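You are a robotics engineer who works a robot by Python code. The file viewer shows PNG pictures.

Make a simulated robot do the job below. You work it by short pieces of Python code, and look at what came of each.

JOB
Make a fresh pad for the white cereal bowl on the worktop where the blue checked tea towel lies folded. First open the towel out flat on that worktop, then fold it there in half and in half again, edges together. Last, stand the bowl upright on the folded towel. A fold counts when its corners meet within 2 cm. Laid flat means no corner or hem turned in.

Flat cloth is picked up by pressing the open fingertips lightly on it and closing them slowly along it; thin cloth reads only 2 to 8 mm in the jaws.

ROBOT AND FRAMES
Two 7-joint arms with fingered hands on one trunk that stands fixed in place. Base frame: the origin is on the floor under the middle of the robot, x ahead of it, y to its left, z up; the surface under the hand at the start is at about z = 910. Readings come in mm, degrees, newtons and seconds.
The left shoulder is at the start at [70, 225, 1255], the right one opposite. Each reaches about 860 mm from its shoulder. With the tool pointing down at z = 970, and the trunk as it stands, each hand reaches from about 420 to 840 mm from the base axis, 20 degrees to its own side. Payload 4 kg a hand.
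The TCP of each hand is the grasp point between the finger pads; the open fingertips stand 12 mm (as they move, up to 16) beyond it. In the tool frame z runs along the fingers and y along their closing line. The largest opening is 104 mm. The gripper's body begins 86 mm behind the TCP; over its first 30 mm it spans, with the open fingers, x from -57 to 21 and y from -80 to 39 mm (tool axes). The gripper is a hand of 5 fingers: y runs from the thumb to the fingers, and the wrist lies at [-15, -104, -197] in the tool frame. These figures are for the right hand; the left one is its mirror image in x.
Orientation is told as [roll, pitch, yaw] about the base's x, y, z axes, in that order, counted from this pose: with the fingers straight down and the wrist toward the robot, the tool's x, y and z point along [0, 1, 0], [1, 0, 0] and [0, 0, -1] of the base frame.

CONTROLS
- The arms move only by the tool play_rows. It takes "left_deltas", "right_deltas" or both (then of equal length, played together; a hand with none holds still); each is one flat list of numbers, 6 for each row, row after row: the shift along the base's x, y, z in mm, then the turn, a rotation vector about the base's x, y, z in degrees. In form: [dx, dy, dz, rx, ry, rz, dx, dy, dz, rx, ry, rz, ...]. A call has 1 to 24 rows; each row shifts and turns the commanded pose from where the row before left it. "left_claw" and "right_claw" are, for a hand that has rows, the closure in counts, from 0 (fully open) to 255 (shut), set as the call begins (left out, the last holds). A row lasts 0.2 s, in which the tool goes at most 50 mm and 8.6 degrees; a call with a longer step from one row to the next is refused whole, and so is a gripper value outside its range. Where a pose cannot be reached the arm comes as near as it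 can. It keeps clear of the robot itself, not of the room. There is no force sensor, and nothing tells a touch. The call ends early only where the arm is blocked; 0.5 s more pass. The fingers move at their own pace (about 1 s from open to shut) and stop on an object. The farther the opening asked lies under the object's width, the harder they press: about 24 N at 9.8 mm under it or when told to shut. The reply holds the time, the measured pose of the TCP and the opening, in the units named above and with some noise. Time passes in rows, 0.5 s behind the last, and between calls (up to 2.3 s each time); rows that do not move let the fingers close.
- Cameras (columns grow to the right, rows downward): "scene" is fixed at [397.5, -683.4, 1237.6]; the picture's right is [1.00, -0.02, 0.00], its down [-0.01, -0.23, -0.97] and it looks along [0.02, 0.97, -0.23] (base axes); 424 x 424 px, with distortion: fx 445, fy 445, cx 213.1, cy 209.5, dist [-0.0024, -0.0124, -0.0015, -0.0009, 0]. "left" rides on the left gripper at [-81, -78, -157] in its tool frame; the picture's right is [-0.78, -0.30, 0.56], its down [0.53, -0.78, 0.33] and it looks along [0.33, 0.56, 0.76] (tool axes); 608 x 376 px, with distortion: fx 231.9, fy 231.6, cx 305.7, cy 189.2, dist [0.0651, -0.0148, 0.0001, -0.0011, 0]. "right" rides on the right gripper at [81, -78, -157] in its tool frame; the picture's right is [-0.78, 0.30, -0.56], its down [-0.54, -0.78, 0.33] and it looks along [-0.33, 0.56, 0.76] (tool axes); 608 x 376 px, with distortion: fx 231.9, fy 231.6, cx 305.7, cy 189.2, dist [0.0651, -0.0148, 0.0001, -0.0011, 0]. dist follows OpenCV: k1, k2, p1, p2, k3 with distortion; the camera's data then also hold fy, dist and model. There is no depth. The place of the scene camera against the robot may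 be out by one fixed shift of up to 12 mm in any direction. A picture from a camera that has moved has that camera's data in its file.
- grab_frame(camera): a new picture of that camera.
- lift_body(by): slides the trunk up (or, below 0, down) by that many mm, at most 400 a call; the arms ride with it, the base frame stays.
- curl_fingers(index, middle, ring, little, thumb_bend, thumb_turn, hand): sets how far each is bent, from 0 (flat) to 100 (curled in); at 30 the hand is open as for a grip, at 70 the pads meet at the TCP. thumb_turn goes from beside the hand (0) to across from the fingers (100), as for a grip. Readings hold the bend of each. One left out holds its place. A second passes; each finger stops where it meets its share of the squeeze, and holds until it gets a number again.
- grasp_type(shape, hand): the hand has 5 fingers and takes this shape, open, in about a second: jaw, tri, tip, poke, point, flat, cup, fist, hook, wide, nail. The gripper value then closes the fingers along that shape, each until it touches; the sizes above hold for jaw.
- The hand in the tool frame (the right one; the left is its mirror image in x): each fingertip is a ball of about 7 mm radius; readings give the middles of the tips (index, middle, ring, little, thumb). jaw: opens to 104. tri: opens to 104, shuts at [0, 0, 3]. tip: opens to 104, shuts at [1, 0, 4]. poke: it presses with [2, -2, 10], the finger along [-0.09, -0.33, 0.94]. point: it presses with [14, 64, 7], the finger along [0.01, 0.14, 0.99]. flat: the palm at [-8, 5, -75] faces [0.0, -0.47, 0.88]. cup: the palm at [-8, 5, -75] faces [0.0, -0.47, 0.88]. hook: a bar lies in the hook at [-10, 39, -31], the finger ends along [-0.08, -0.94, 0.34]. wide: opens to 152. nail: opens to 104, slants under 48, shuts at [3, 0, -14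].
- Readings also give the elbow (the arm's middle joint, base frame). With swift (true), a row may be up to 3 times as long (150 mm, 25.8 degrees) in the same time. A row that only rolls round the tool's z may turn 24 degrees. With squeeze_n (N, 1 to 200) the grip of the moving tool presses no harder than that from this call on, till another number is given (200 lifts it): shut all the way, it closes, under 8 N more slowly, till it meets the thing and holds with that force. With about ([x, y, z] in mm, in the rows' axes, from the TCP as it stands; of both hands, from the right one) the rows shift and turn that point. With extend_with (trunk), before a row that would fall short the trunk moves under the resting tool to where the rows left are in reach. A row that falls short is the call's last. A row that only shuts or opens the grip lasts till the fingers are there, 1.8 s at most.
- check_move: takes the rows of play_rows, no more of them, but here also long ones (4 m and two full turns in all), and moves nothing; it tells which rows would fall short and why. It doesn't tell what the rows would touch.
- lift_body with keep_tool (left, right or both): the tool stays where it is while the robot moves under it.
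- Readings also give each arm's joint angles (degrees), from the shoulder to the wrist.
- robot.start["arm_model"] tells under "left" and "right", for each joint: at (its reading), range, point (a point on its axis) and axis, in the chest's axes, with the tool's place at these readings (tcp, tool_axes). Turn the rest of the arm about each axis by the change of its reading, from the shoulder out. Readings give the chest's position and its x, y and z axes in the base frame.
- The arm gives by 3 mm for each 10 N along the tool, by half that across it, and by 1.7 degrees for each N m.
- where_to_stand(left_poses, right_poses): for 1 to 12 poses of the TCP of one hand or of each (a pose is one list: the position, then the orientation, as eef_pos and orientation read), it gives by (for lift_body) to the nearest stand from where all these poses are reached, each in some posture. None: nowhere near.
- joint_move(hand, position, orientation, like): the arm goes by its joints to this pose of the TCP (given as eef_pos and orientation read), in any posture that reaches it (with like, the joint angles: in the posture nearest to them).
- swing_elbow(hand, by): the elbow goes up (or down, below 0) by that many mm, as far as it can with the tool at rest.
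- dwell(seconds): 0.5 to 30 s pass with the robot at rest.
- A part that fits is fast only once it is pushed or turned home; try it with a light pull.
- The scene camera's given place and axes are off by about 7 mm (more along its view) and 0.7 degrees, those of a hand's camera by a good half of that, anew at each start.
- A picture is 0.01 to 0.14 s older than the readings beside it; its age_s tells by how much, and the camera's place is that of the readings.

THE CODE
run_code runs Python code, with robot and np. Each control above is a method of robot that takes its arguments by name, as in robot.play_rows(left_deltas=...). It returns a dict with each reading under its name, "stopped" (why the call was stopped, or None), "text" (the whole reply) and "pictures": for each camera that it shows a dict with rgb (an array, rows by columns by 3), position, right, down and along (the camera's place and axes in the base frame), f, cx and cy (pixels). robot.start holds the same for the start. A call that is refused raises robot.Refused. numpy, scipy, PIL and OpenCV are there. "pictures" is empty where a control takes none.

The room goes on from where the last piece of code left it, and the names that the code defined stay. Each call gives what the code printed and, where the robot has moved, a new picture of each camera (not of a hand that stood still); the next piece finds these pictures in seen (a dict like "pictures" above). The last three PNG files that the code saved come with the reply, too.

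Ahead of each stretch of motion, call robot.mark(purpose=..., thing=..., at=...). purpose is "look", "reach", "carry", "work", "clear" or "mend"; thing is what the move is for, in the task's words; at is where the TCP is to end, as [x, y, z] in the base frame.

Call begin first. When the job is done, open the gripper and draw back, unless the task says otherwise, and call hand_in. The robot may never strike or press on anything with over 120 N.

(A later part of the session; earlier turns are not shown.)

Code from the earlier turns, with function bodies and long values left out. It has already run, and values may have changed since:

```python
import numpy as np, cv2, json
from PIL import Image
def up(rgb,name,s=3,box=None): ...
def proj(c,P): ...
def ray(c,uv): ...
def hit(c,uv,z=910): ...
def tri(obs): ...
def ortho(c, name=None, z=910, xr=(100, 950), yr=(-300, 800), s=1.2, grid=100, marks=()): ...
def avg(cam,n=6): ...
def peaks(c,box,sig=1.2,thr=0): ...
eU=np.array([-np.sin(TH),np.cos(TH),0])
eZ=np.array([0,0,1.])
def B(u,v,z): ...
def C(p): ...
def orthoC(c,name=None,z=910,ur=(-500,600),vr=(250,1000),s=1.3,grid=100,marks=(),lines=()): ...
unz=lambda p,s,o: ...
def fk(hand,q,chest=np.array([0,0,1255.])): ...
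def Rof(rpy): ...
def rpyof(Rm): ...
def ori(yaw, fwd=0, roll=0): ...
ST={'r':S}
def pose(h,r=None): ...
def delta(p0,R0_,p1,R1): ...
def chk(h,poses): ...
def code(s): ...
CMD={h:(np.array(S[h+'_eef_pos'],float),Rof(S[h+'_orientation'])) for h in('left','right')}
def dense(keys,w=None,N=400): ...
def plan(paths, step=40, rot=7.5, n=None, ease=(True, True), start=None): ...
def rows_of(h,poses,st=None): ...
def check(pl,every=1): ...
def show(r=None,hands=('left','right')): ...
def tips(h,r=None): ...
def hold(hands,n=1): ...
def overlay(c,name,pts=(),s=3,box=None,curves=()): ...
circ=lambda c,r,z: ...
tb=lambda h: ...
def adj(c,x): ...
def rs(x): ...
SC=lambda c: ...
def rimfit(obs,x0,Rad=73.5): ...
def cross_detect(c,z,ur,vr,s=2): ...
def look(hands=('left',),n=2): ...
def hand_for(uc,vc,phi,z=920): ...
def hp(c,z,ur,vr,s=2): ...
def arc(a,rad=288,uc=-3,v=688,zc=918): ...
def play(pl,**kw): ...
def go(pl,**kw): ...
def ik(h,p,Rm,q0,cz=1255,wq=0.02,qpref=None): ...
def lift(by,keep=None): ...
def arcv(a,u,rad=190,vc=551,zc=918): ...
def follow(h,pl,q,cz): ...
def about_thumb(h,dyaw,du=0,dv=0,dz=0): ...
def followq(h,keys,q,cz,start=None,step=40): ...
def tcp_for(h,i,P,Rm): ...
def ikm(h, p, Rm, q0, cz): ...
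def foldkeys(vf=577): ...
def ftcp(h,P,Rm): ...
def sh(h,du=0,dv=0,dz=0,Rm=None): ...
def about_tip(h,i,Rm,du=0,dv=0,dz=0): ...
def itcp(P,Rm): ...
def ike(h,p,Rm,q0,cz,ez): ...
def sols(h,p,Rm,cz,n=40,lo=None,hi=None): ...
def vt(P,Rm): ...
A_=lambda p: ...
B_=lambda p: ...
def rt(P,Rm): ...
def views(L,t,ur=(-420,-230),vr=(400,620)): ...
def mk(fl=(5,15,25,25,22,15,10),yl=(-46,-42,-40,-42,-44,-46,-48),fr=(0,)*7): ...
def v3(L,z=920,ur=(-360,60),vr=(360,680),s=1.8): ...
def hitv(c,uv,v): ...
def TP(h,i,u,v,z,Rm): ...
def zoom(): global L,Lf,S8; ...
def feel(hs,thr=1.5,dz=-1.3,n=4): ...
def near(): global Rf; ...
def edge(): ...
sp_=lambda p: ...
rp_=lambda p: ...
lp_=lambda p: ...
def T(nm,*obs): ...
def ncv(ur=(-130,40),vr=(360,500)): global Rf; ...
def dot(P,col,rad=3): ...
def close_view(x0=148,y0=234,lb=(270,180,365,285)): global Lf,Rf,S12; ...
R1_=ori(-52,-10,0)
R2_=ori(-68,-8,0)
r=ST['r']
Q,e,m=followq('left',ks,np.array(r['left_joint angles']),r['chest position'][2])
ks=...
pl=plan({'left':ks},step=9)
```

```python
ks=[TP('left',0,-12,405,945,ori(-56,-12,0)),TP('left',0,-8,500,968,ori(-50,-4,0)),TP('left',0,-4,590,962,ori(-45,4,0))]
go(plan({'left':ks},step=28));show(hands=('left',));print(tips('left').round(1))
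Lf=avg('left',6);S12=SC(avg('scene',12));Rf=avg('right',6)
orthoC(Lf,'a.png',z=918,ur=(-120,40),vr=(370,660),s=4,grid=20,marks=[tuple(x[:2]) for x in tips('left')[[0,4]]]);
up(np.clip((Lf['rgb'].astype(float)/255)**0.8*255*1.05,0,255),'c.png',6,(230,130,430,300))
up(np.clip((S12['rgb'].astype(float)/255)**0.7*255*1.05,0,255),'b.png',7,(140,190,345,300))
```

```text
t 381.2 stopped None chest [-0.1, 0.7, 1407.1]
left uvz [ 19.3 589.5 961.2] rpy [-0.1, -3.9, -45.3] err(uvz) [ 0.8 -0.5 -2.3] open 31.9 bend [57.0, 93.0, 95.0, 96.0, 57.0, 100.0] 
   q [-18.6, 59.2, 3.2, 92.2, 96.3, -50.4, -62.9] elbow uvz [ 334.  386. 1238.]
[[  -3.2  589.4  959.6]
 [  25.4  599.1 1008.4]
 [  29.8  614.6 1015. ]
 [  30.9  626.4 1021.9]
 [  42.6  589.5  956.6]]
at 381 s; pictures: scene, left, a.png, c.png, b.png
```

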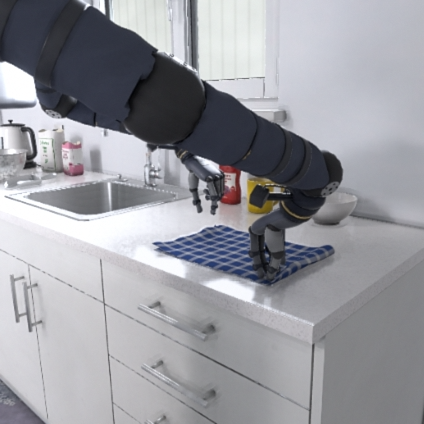

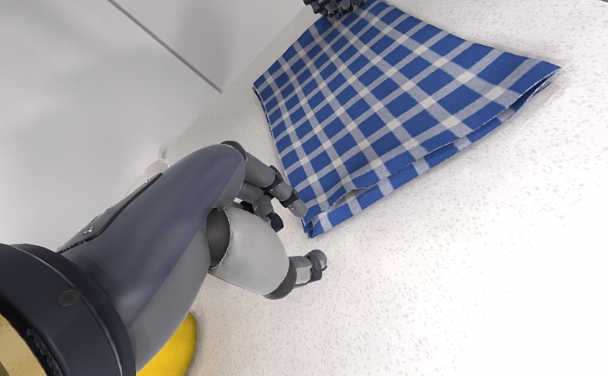

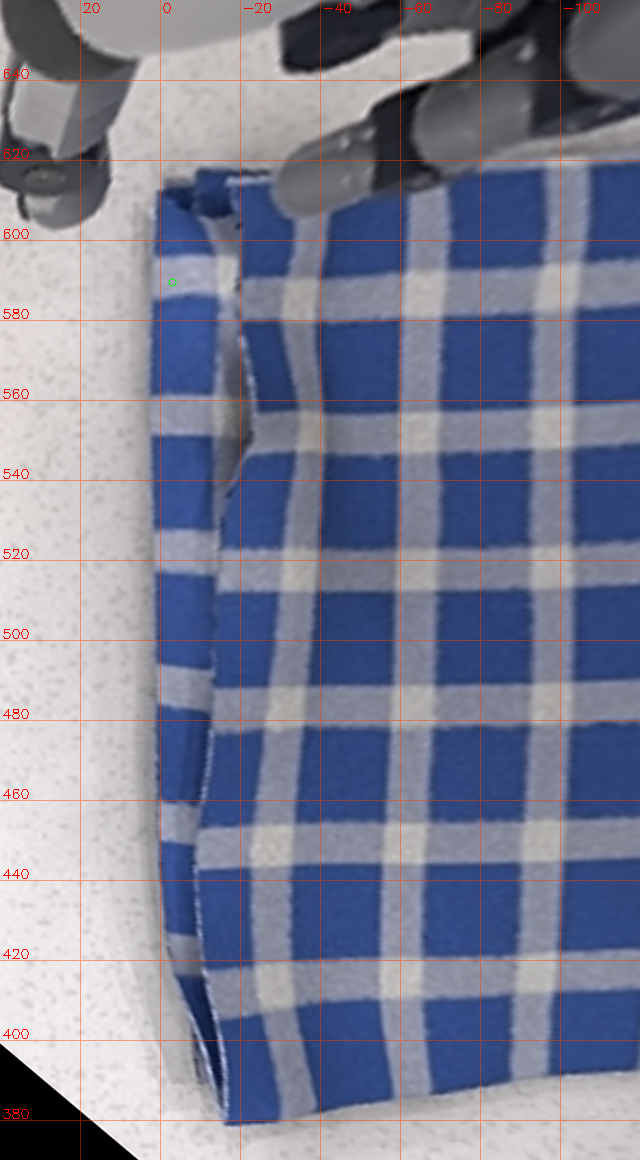

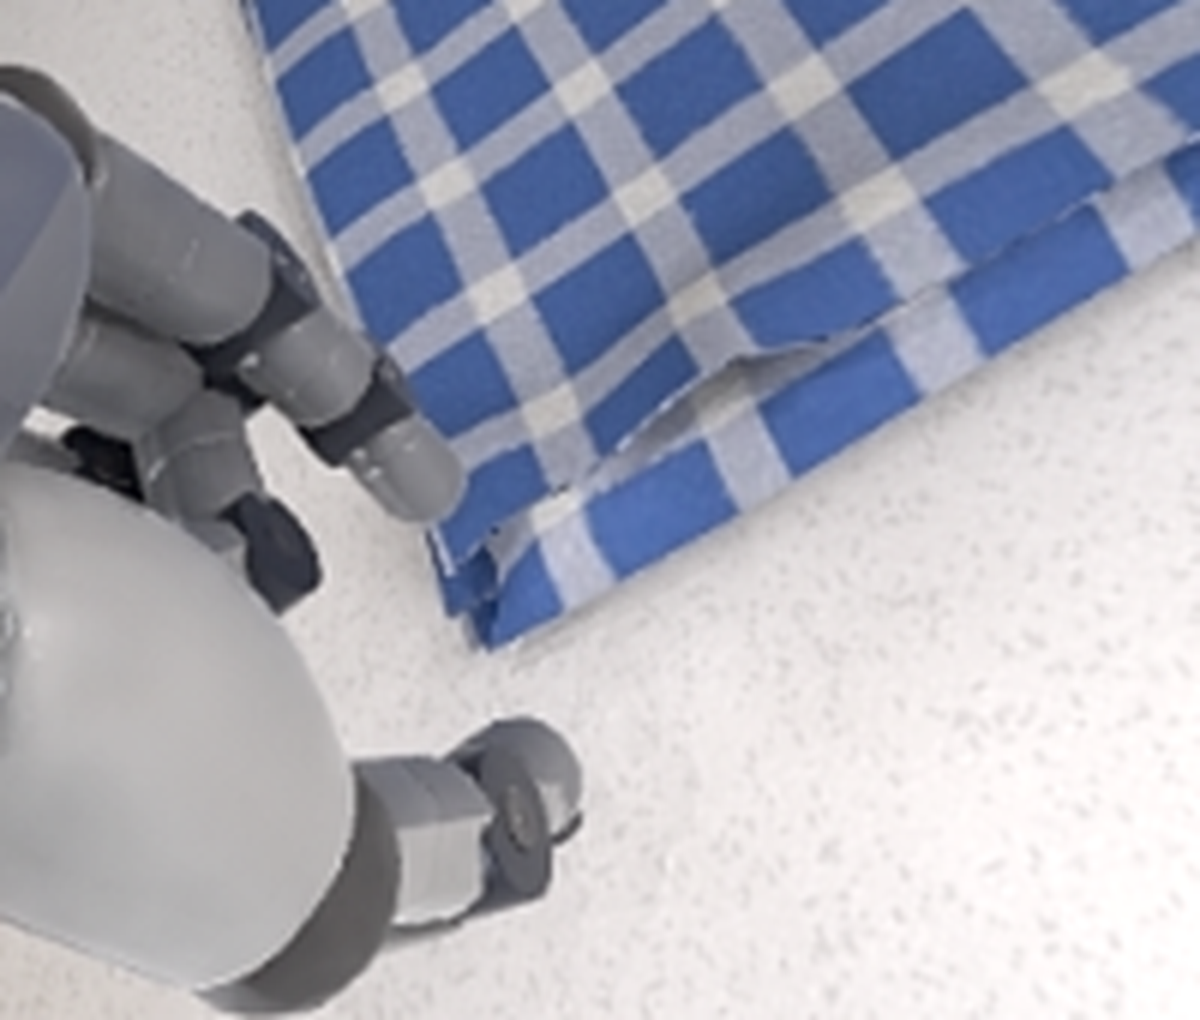

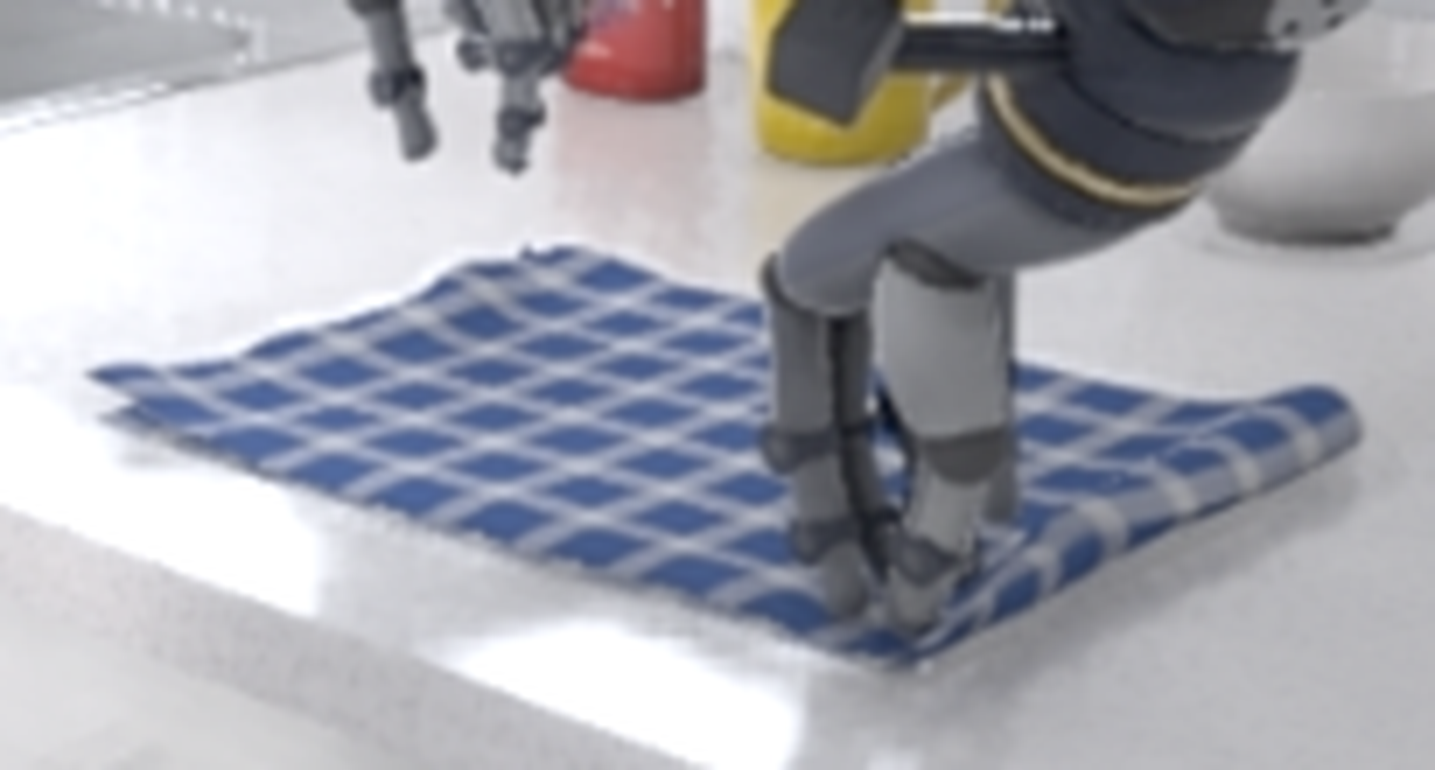

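```python
Rn=ori(-45,-5,0)
robot.mark(purpose='work',thing='far corners of the tea towel, pressing them flat',at=[float(x) for x in TP('left',0,-13,602,921,Rn)[0]])
play(plan({'left':[TP('left',0,-16,601,944,Rn),TP('left',0,-14,602,929,Rn),TP('left',0,-13,602,920,Rn)]},step=11))
show(hands=('left',));print(tips('left').round(1))
Lp=avg('left',4)
up(np.clip((Lp['rgb'].astype(float)/255)**0.8*255*1.05,0,255),'c.png',8,(250,130,400,270))
orthoC(Lp,'a.png',z=916,ur=(-80,40),vr=(500,650),s=5,grid=20,marks=[tuple(x[:2]) for x in tips('left')[[0,4]]]);
```

```text
t 383.1 stopped None chest [-0.2, 0.3, 1407.2]
left uvz [  6.5 603.3 926.9] rpy [0.1, 4.9, -44.9] err(uvz) [-2.4  1.3  1.9] open 32.7 bend [58.0, 93.0, 95.0, 96.0, 57.0, 100.0] 
   q [-5.2, 57.7, -10.3, 86.8, 84.0, -52.5, -54.3] elbow uvz [ 301.  407. 1228.]
[[-15.4 602.1 919.8]
 [  5.4 612.7 974.5]
 [  8.8 628.1 981.7]
 [  8.9 639.9 988.8]
 [ 30.3 603.2 925.9]]
at 383 s; pictures: scene, left, c.png, a.png
```

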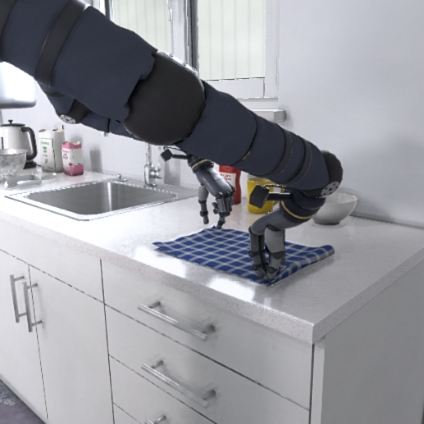

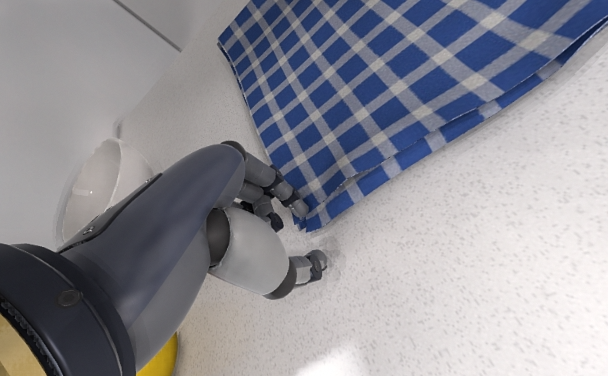

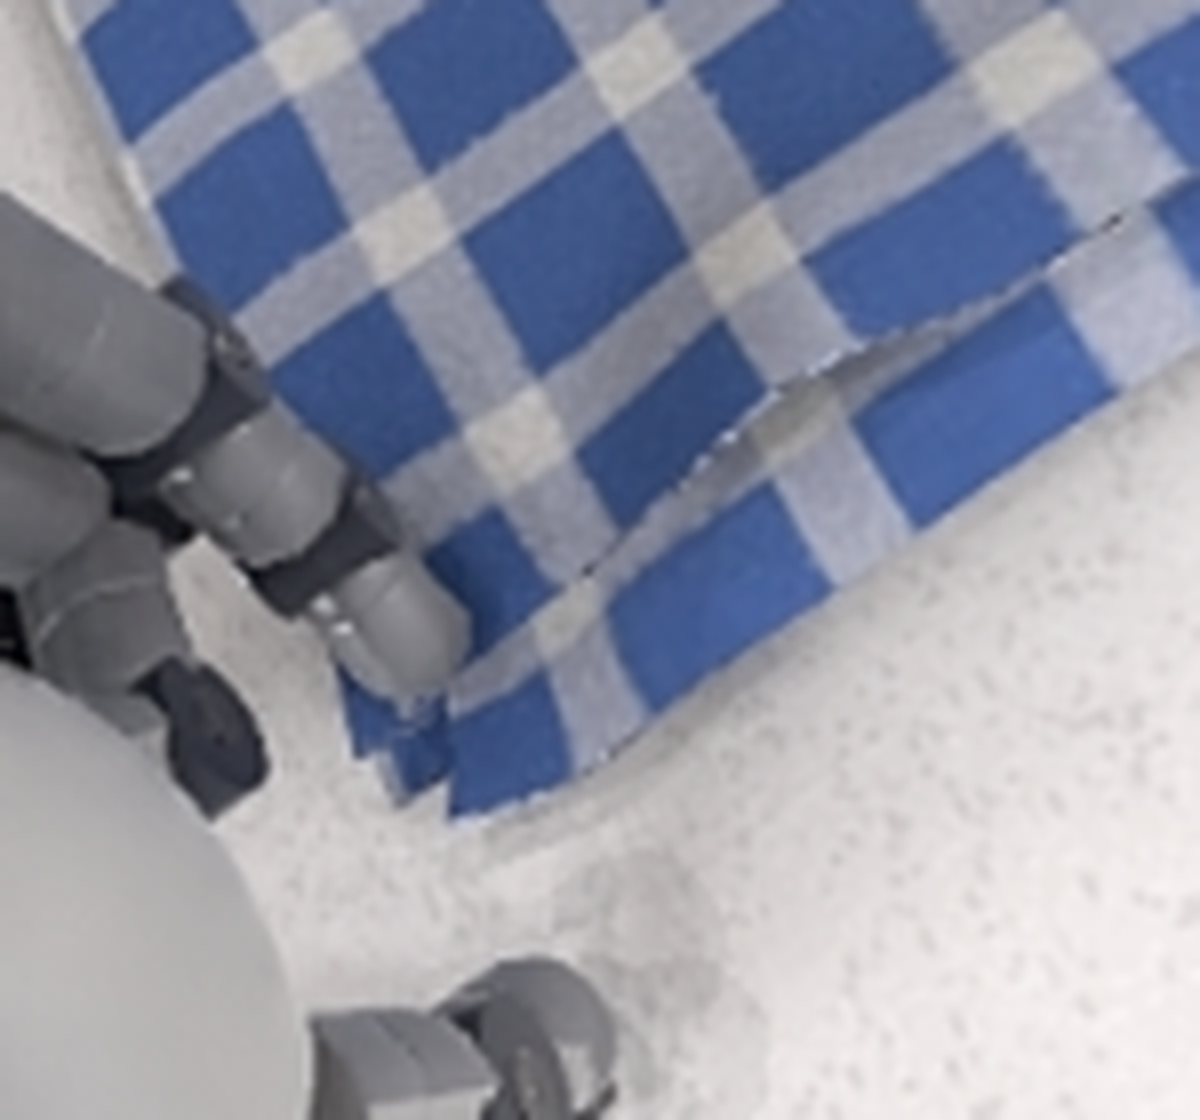

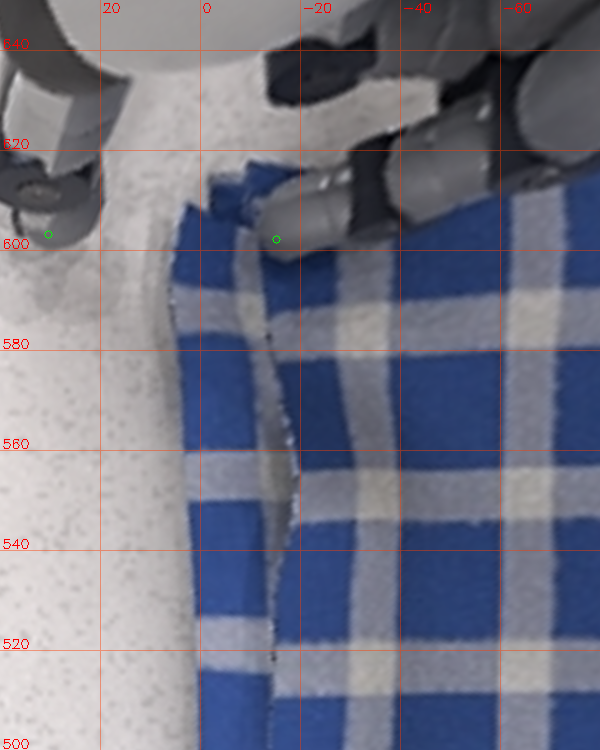

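```python
play(plan({'left':[TP('left',0,-13,602,936,Rn),TP('left',0,-14,578,944,Rn),TP('left',0,-16,553,936,Rn),TP('left',0,-15,552,921,Rn)]},step=14))
print(tips('left').round(1)[0]);La=avg('left',5)
Rn2=ori(-45,-5,0)
go(plan({'left':[TP('left',0,-14,551,940,Rn),TP('left',0,-10,480,952,Rn),TP('left',0,-9,400,944,Rn),TP('left',0,-7,398,932,Rn),TP('left',0,-7,398,920,Rn)]},step=24))
show(hands=('left',));print(tips('left').round(1)[0])
Lb=avg('left',5);S12=SC(avg('scene',12))
up(np.clip((La['rgb'].astype(float)/255)**0.8*255*1.05,0,255),'a.png',9,(240,170,370,310))
up(np.clip((Lb['rgb'].astype(float)/255)**0.8*255*1.05,0,255),'c.png',6,(150,160,360,360))
up(np.clip((S12['rgb'].astype(float)/255)**0.7*255*1.05,0,255),'b.png',7,(140,190,345,300))
```

```text
[-14.  554.3 922. ]
t 387.8 stopped None chest [-0.8, -1.5, 1406.7]
left uvz [ 13.8 400.2 926.4] rpy [0.1, 5.0, -44.9] err(uvz) [-0.9  2.7 -0.2] open 33.2 bend [58.0, 93.0, 95.0, 96.0, 57.0, 100.0] 
   q [-39.3, 56.0, -3.6, 122.5, 51.5, -39.9, -21.8] elbow uvz [ 374.  330. 1249.]
[ -7.9 400.7 919.8]
at 388 s; pictures: scene, left, a.png, c.png, b.png
```

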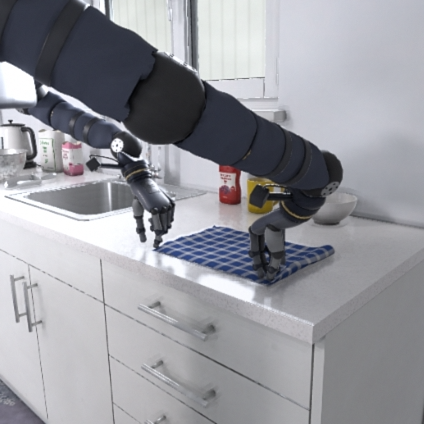

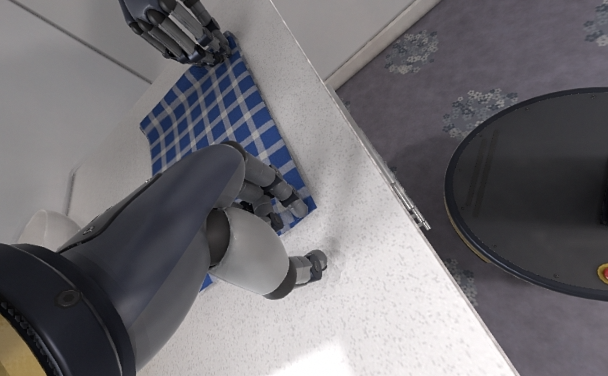

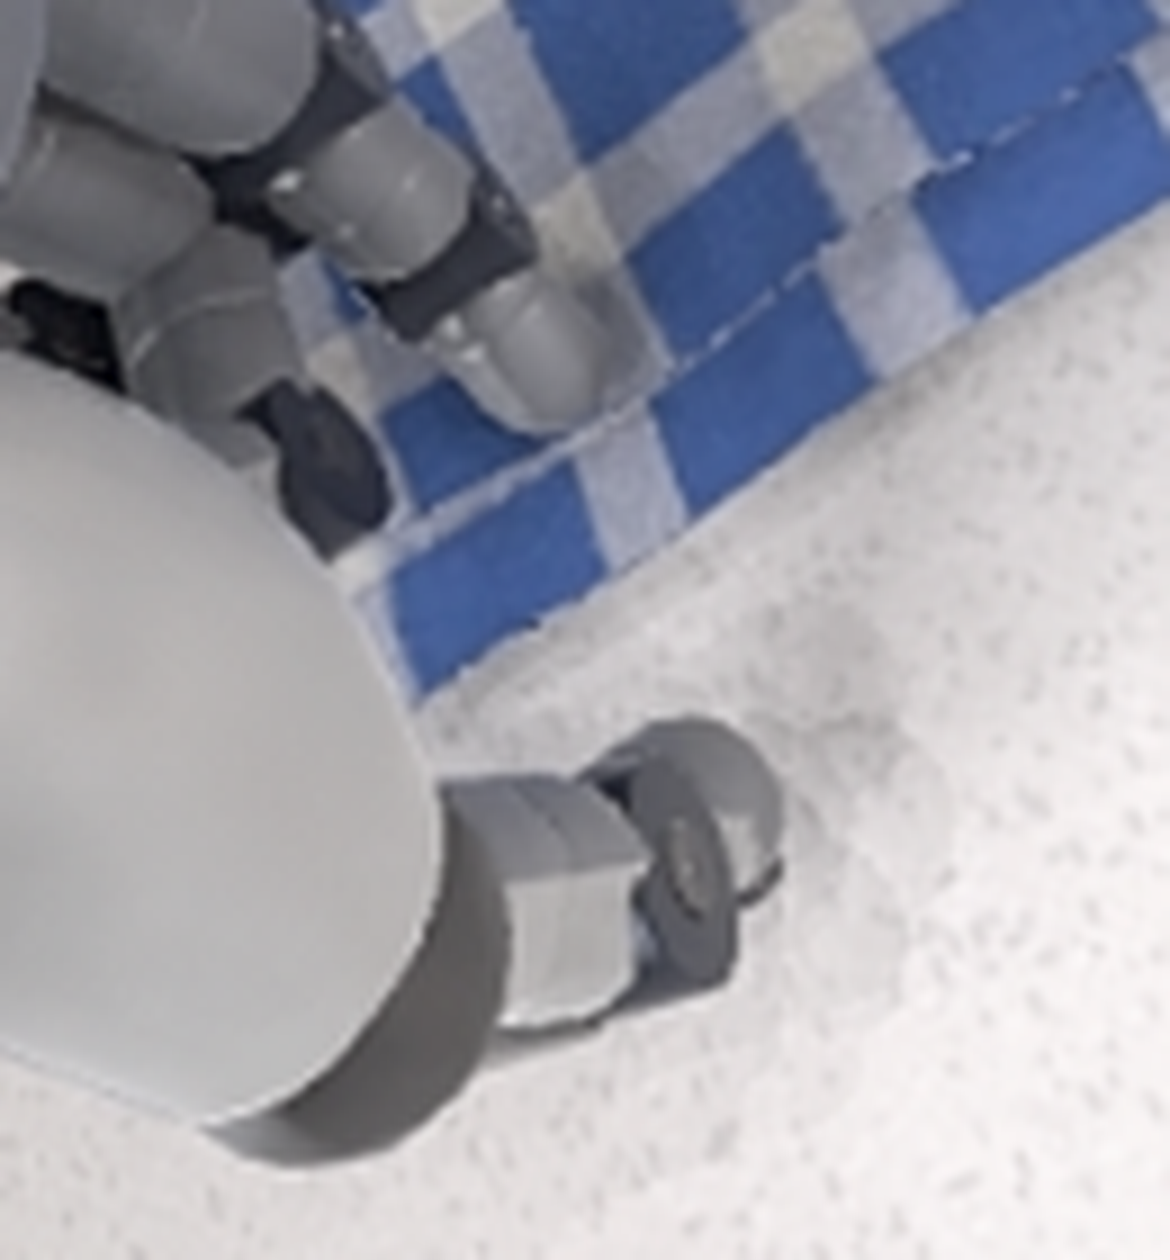

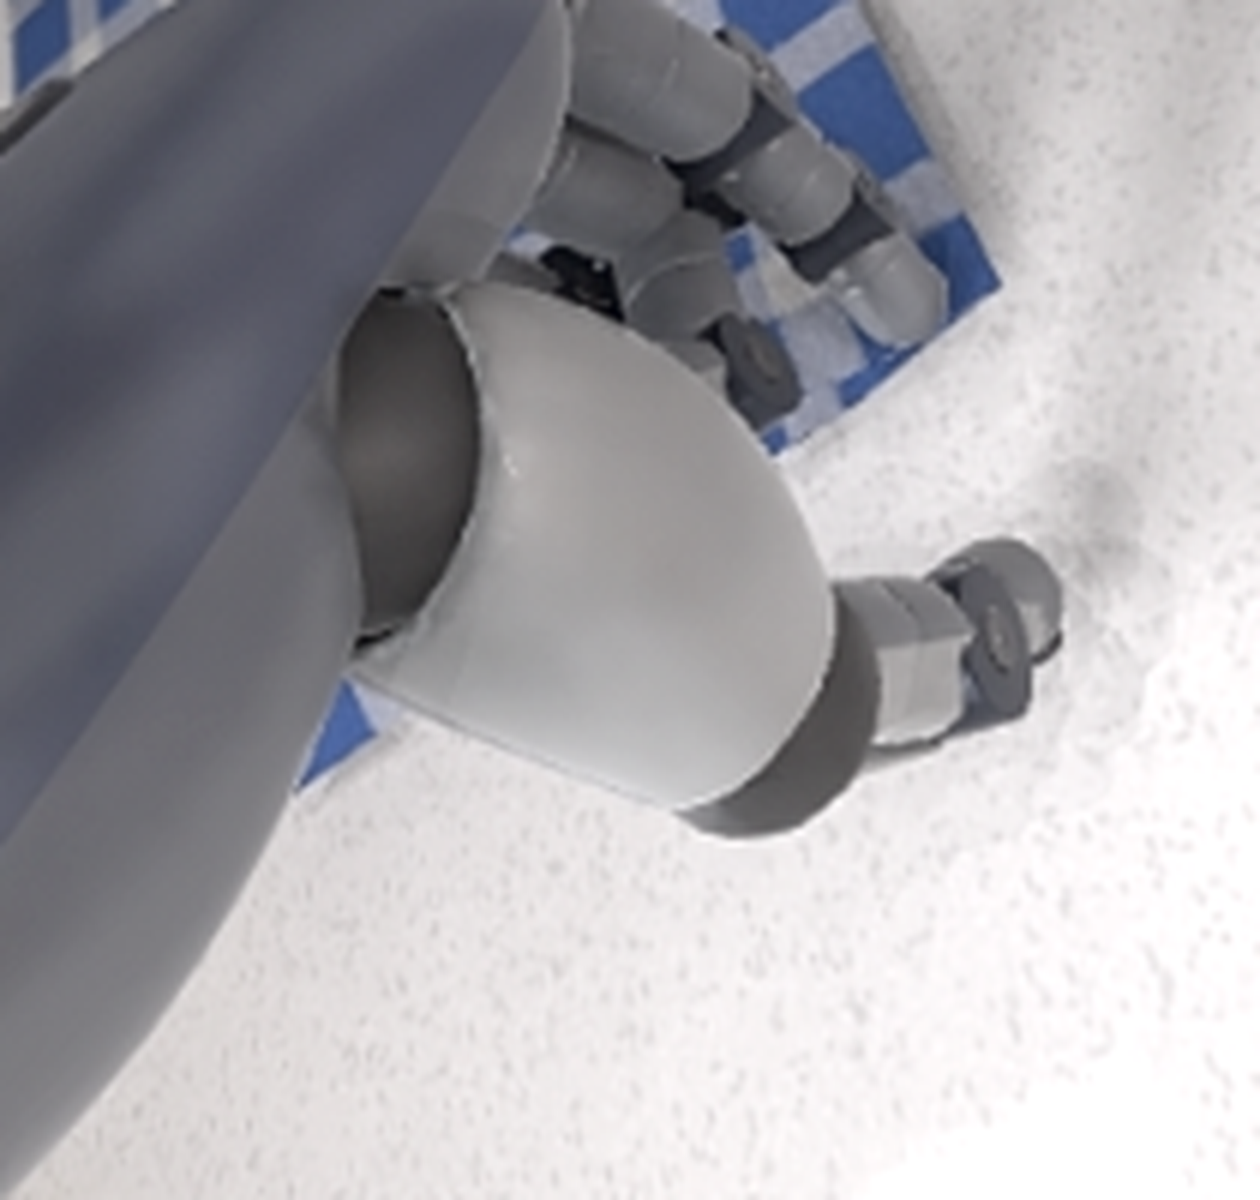

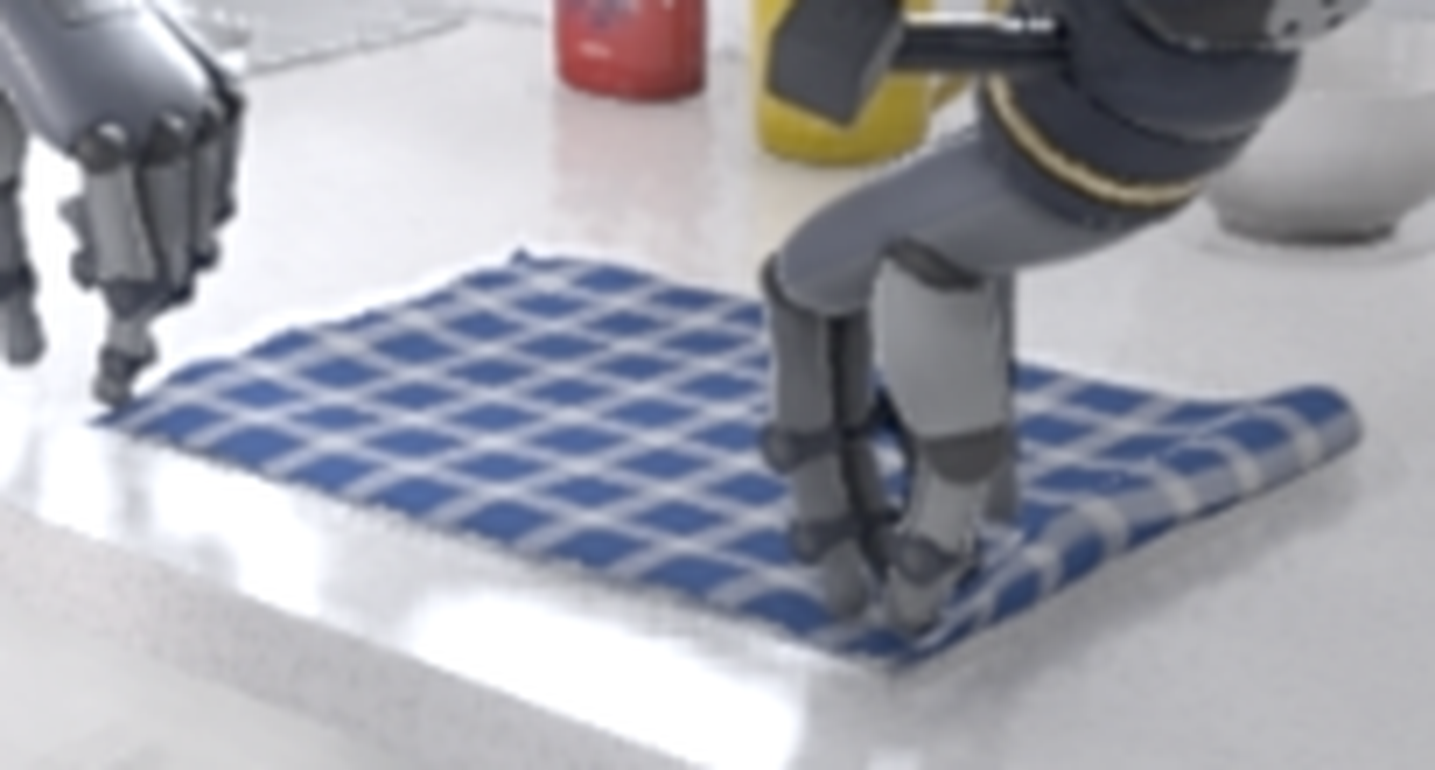

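```python
robot.mark(purpose='clear',thing='folded tea towel',at=[float(x) for x in B(-390,380,1220)])
kl=[(CMD['left'][0]+28*eZ+3*eU,ori(-45,-2,0)),(B(34,510,985),ori(-45,15,0)),(B(48,622,962),ori(-42,32,0))]
kr=[(CMD['right'][0]+40*eZ,CMD['right'][1]),(B(-345,400,1100),ori(115,0,0)),(B(-385,375,1220),ori(110,0,0))]
r=ST['r']
for h,k in (('left',kl),('right',kr)):
    Q,e,m=followq(h,k,np.array(r[h+'_joint angles']),r['chest position'][2]);print(h,e,m,Q[-1].round(0))
go(plan({'left':kl,'right':kr},step=32),right_claw=60);show()
Lc=avg('left',8);S12=SC(avg('scene',12));Rf=avg('right',6)
up(np.clip((Lc['rgb'].astype(float)/255)**0.8*255*1.05,0,255),'c.png',4,(250,20,608,290))
up(np.clip((S12['rgb'].astype(float)/255)**0.7*255*1.05,0,255),'b.png',6,(140,175,370,300))
orthoC(Rf,'a.png',z=920,ur=(-380,50),vr=(350,660),s=3,grid=50);
print(C(Lc['position']))
```

```text
left 0.014949913740364598 12.595772812753061 [ -16.   44.   19.   69.  122.  -67. -100.]
right 0.004455509965129833 23.382978334090446 [ 82.  21. -74.  75. 111. -80. -58.]
t 390.7 stopped None chest [0.1, 0.8, 1407.8]
left uvz [ 47.4 622.1 961.9] rpy [-0.1, -32.3, -42.1] err(uvz) [-0.6  0.1 -0.1] open 29.6 bend [57.0, 93.0, 95.0, 96.0, 57.0, 100.0] 
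   q [-16.3, 45.9, 15.5, 67.9, 127.1, -65.3, -102.5] elbow uvz [ 311.  347. 1186.]
right uvz [-386.4  376.1 1219.2] rpy [-0.2, -0.1, 110.0] err(uvz) [-1.4  1.1 -0.8] open 79.2 bend [39.0, 40.0, 39.0, 40.0, 39.0, 99.0] 
   q [81.7, 21.6, -74.5, 75.0, 110.6, -79.9, -58.7] elbow uvz [-501.   38. 1367.]
[ 193.75  533.02 1052.5 ]
at 391 s; pictures: scene, right, left, c.png, b.png, a.png
```

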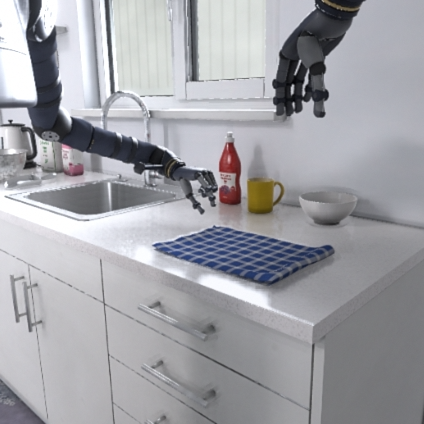

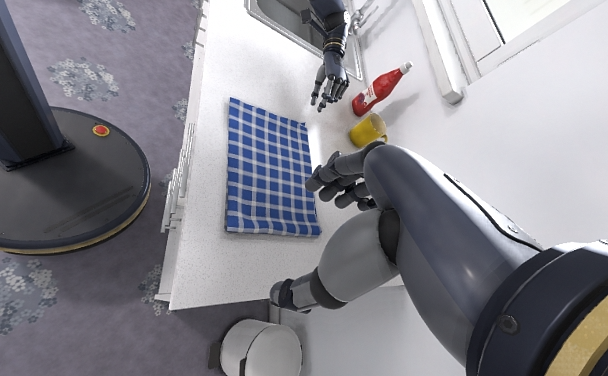

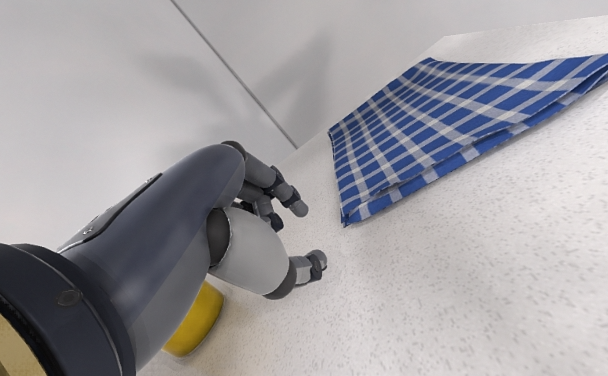

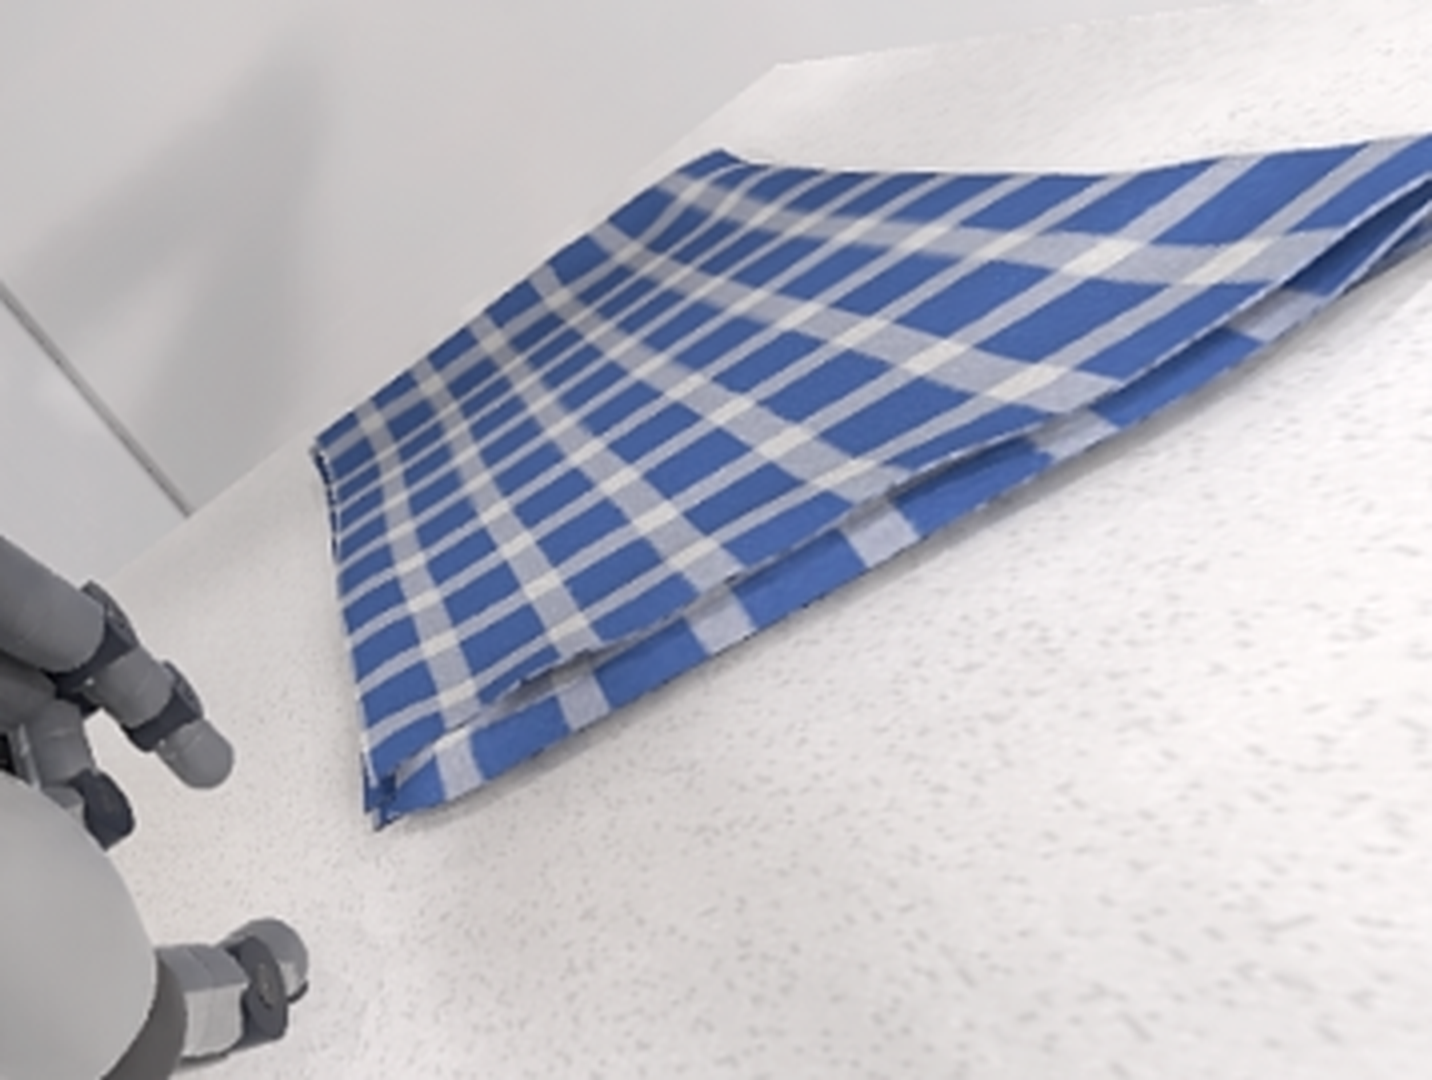

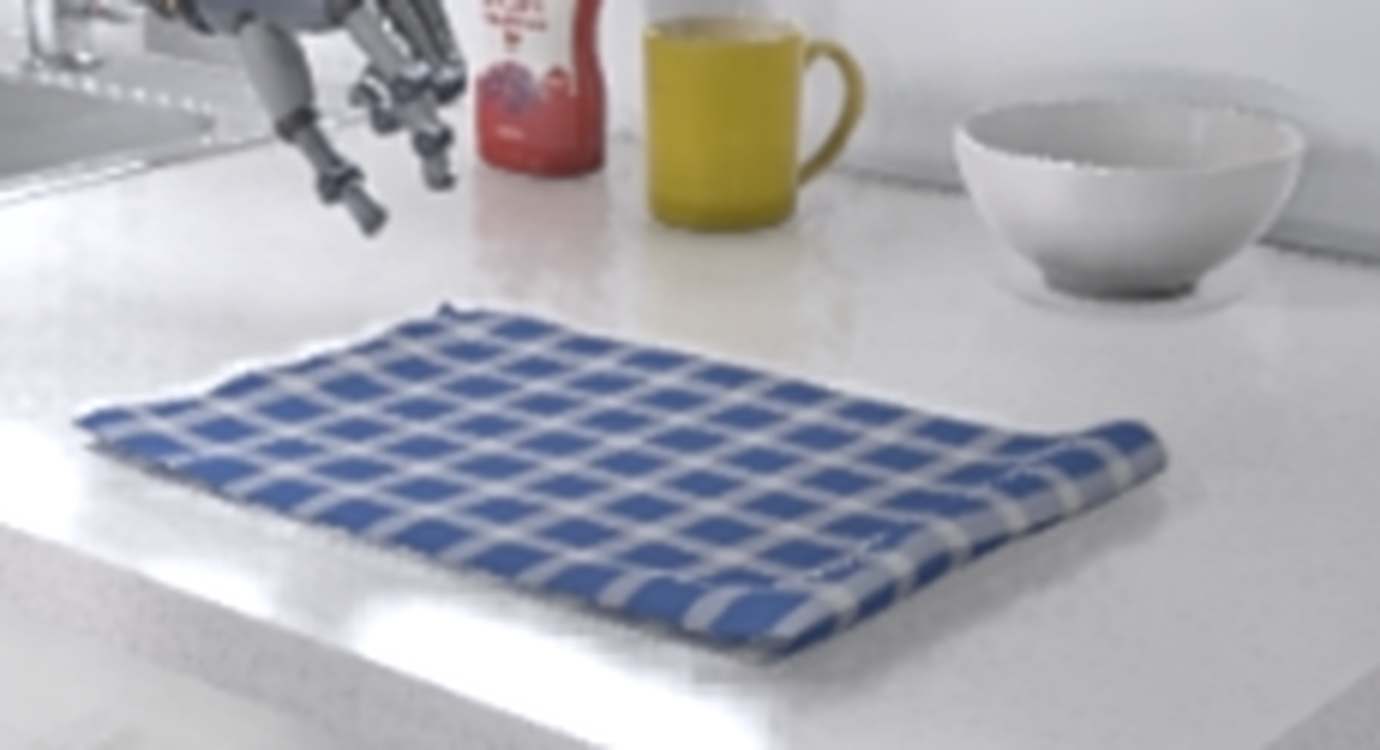

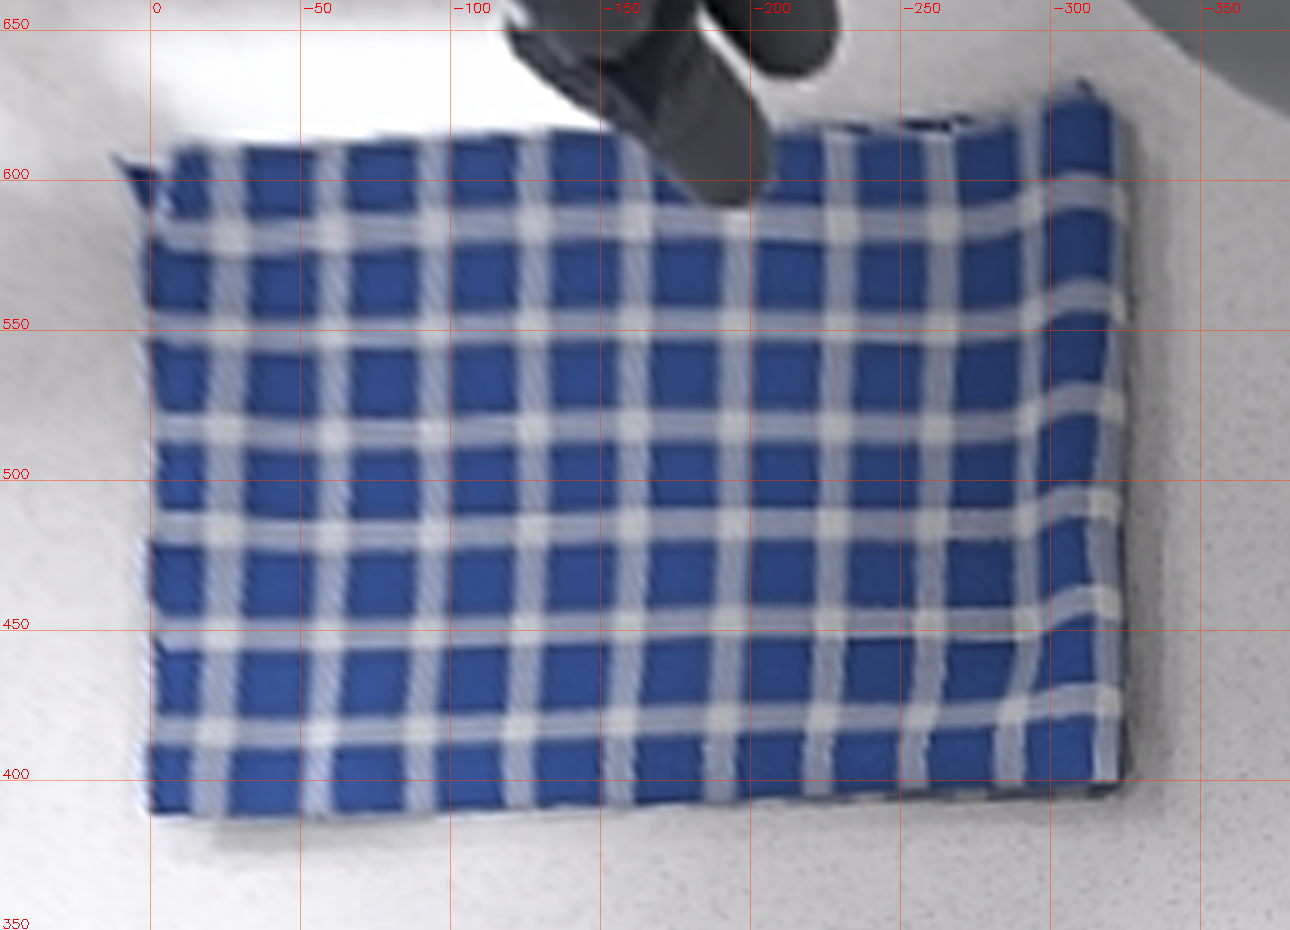

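```python
Lc=avg('left',16);Rf=avg('right',16);S12=SC(avg('scene',20))
g=lambda c,gm=0.8:np.clip((c['rgb'].astype(float)/255)**gm*255*1.03,0,255)
up(g(Lc),'a.png',24,(332,195,377,235))
q=proj(Rf,B(-3,610,920));print(q);qr0=(int(q[0])-14,int(q[1])-12)
q=proj(S12,B(-3,610,920));print(q);qs0=(int(q[0])-14,int(q[1])-12)
print(qr0,qs0)
a=Image.fromarray(g(Rf,1).astype(np.uint8)).crop((*qr0,qr0[0]+28,qr0[1]+24)).resize((28*26,24*26),Image.BICUBIC)
b=Image.fromarray(g(S12,1).astype(np.uint8)).crop((*qs0,qs0[0]+28,qs0[1]+24)).resize((28*26,24*26),Image.BICUBIC)
Image.fromarray(np.hstack([np.array(a),np.array(b)])).save('b.png')
```

```text
[306.2  126.26]
[217.59 227.47]
(292, 114) (203, 215)
at 391 s; pictures: a.png, b.png
```

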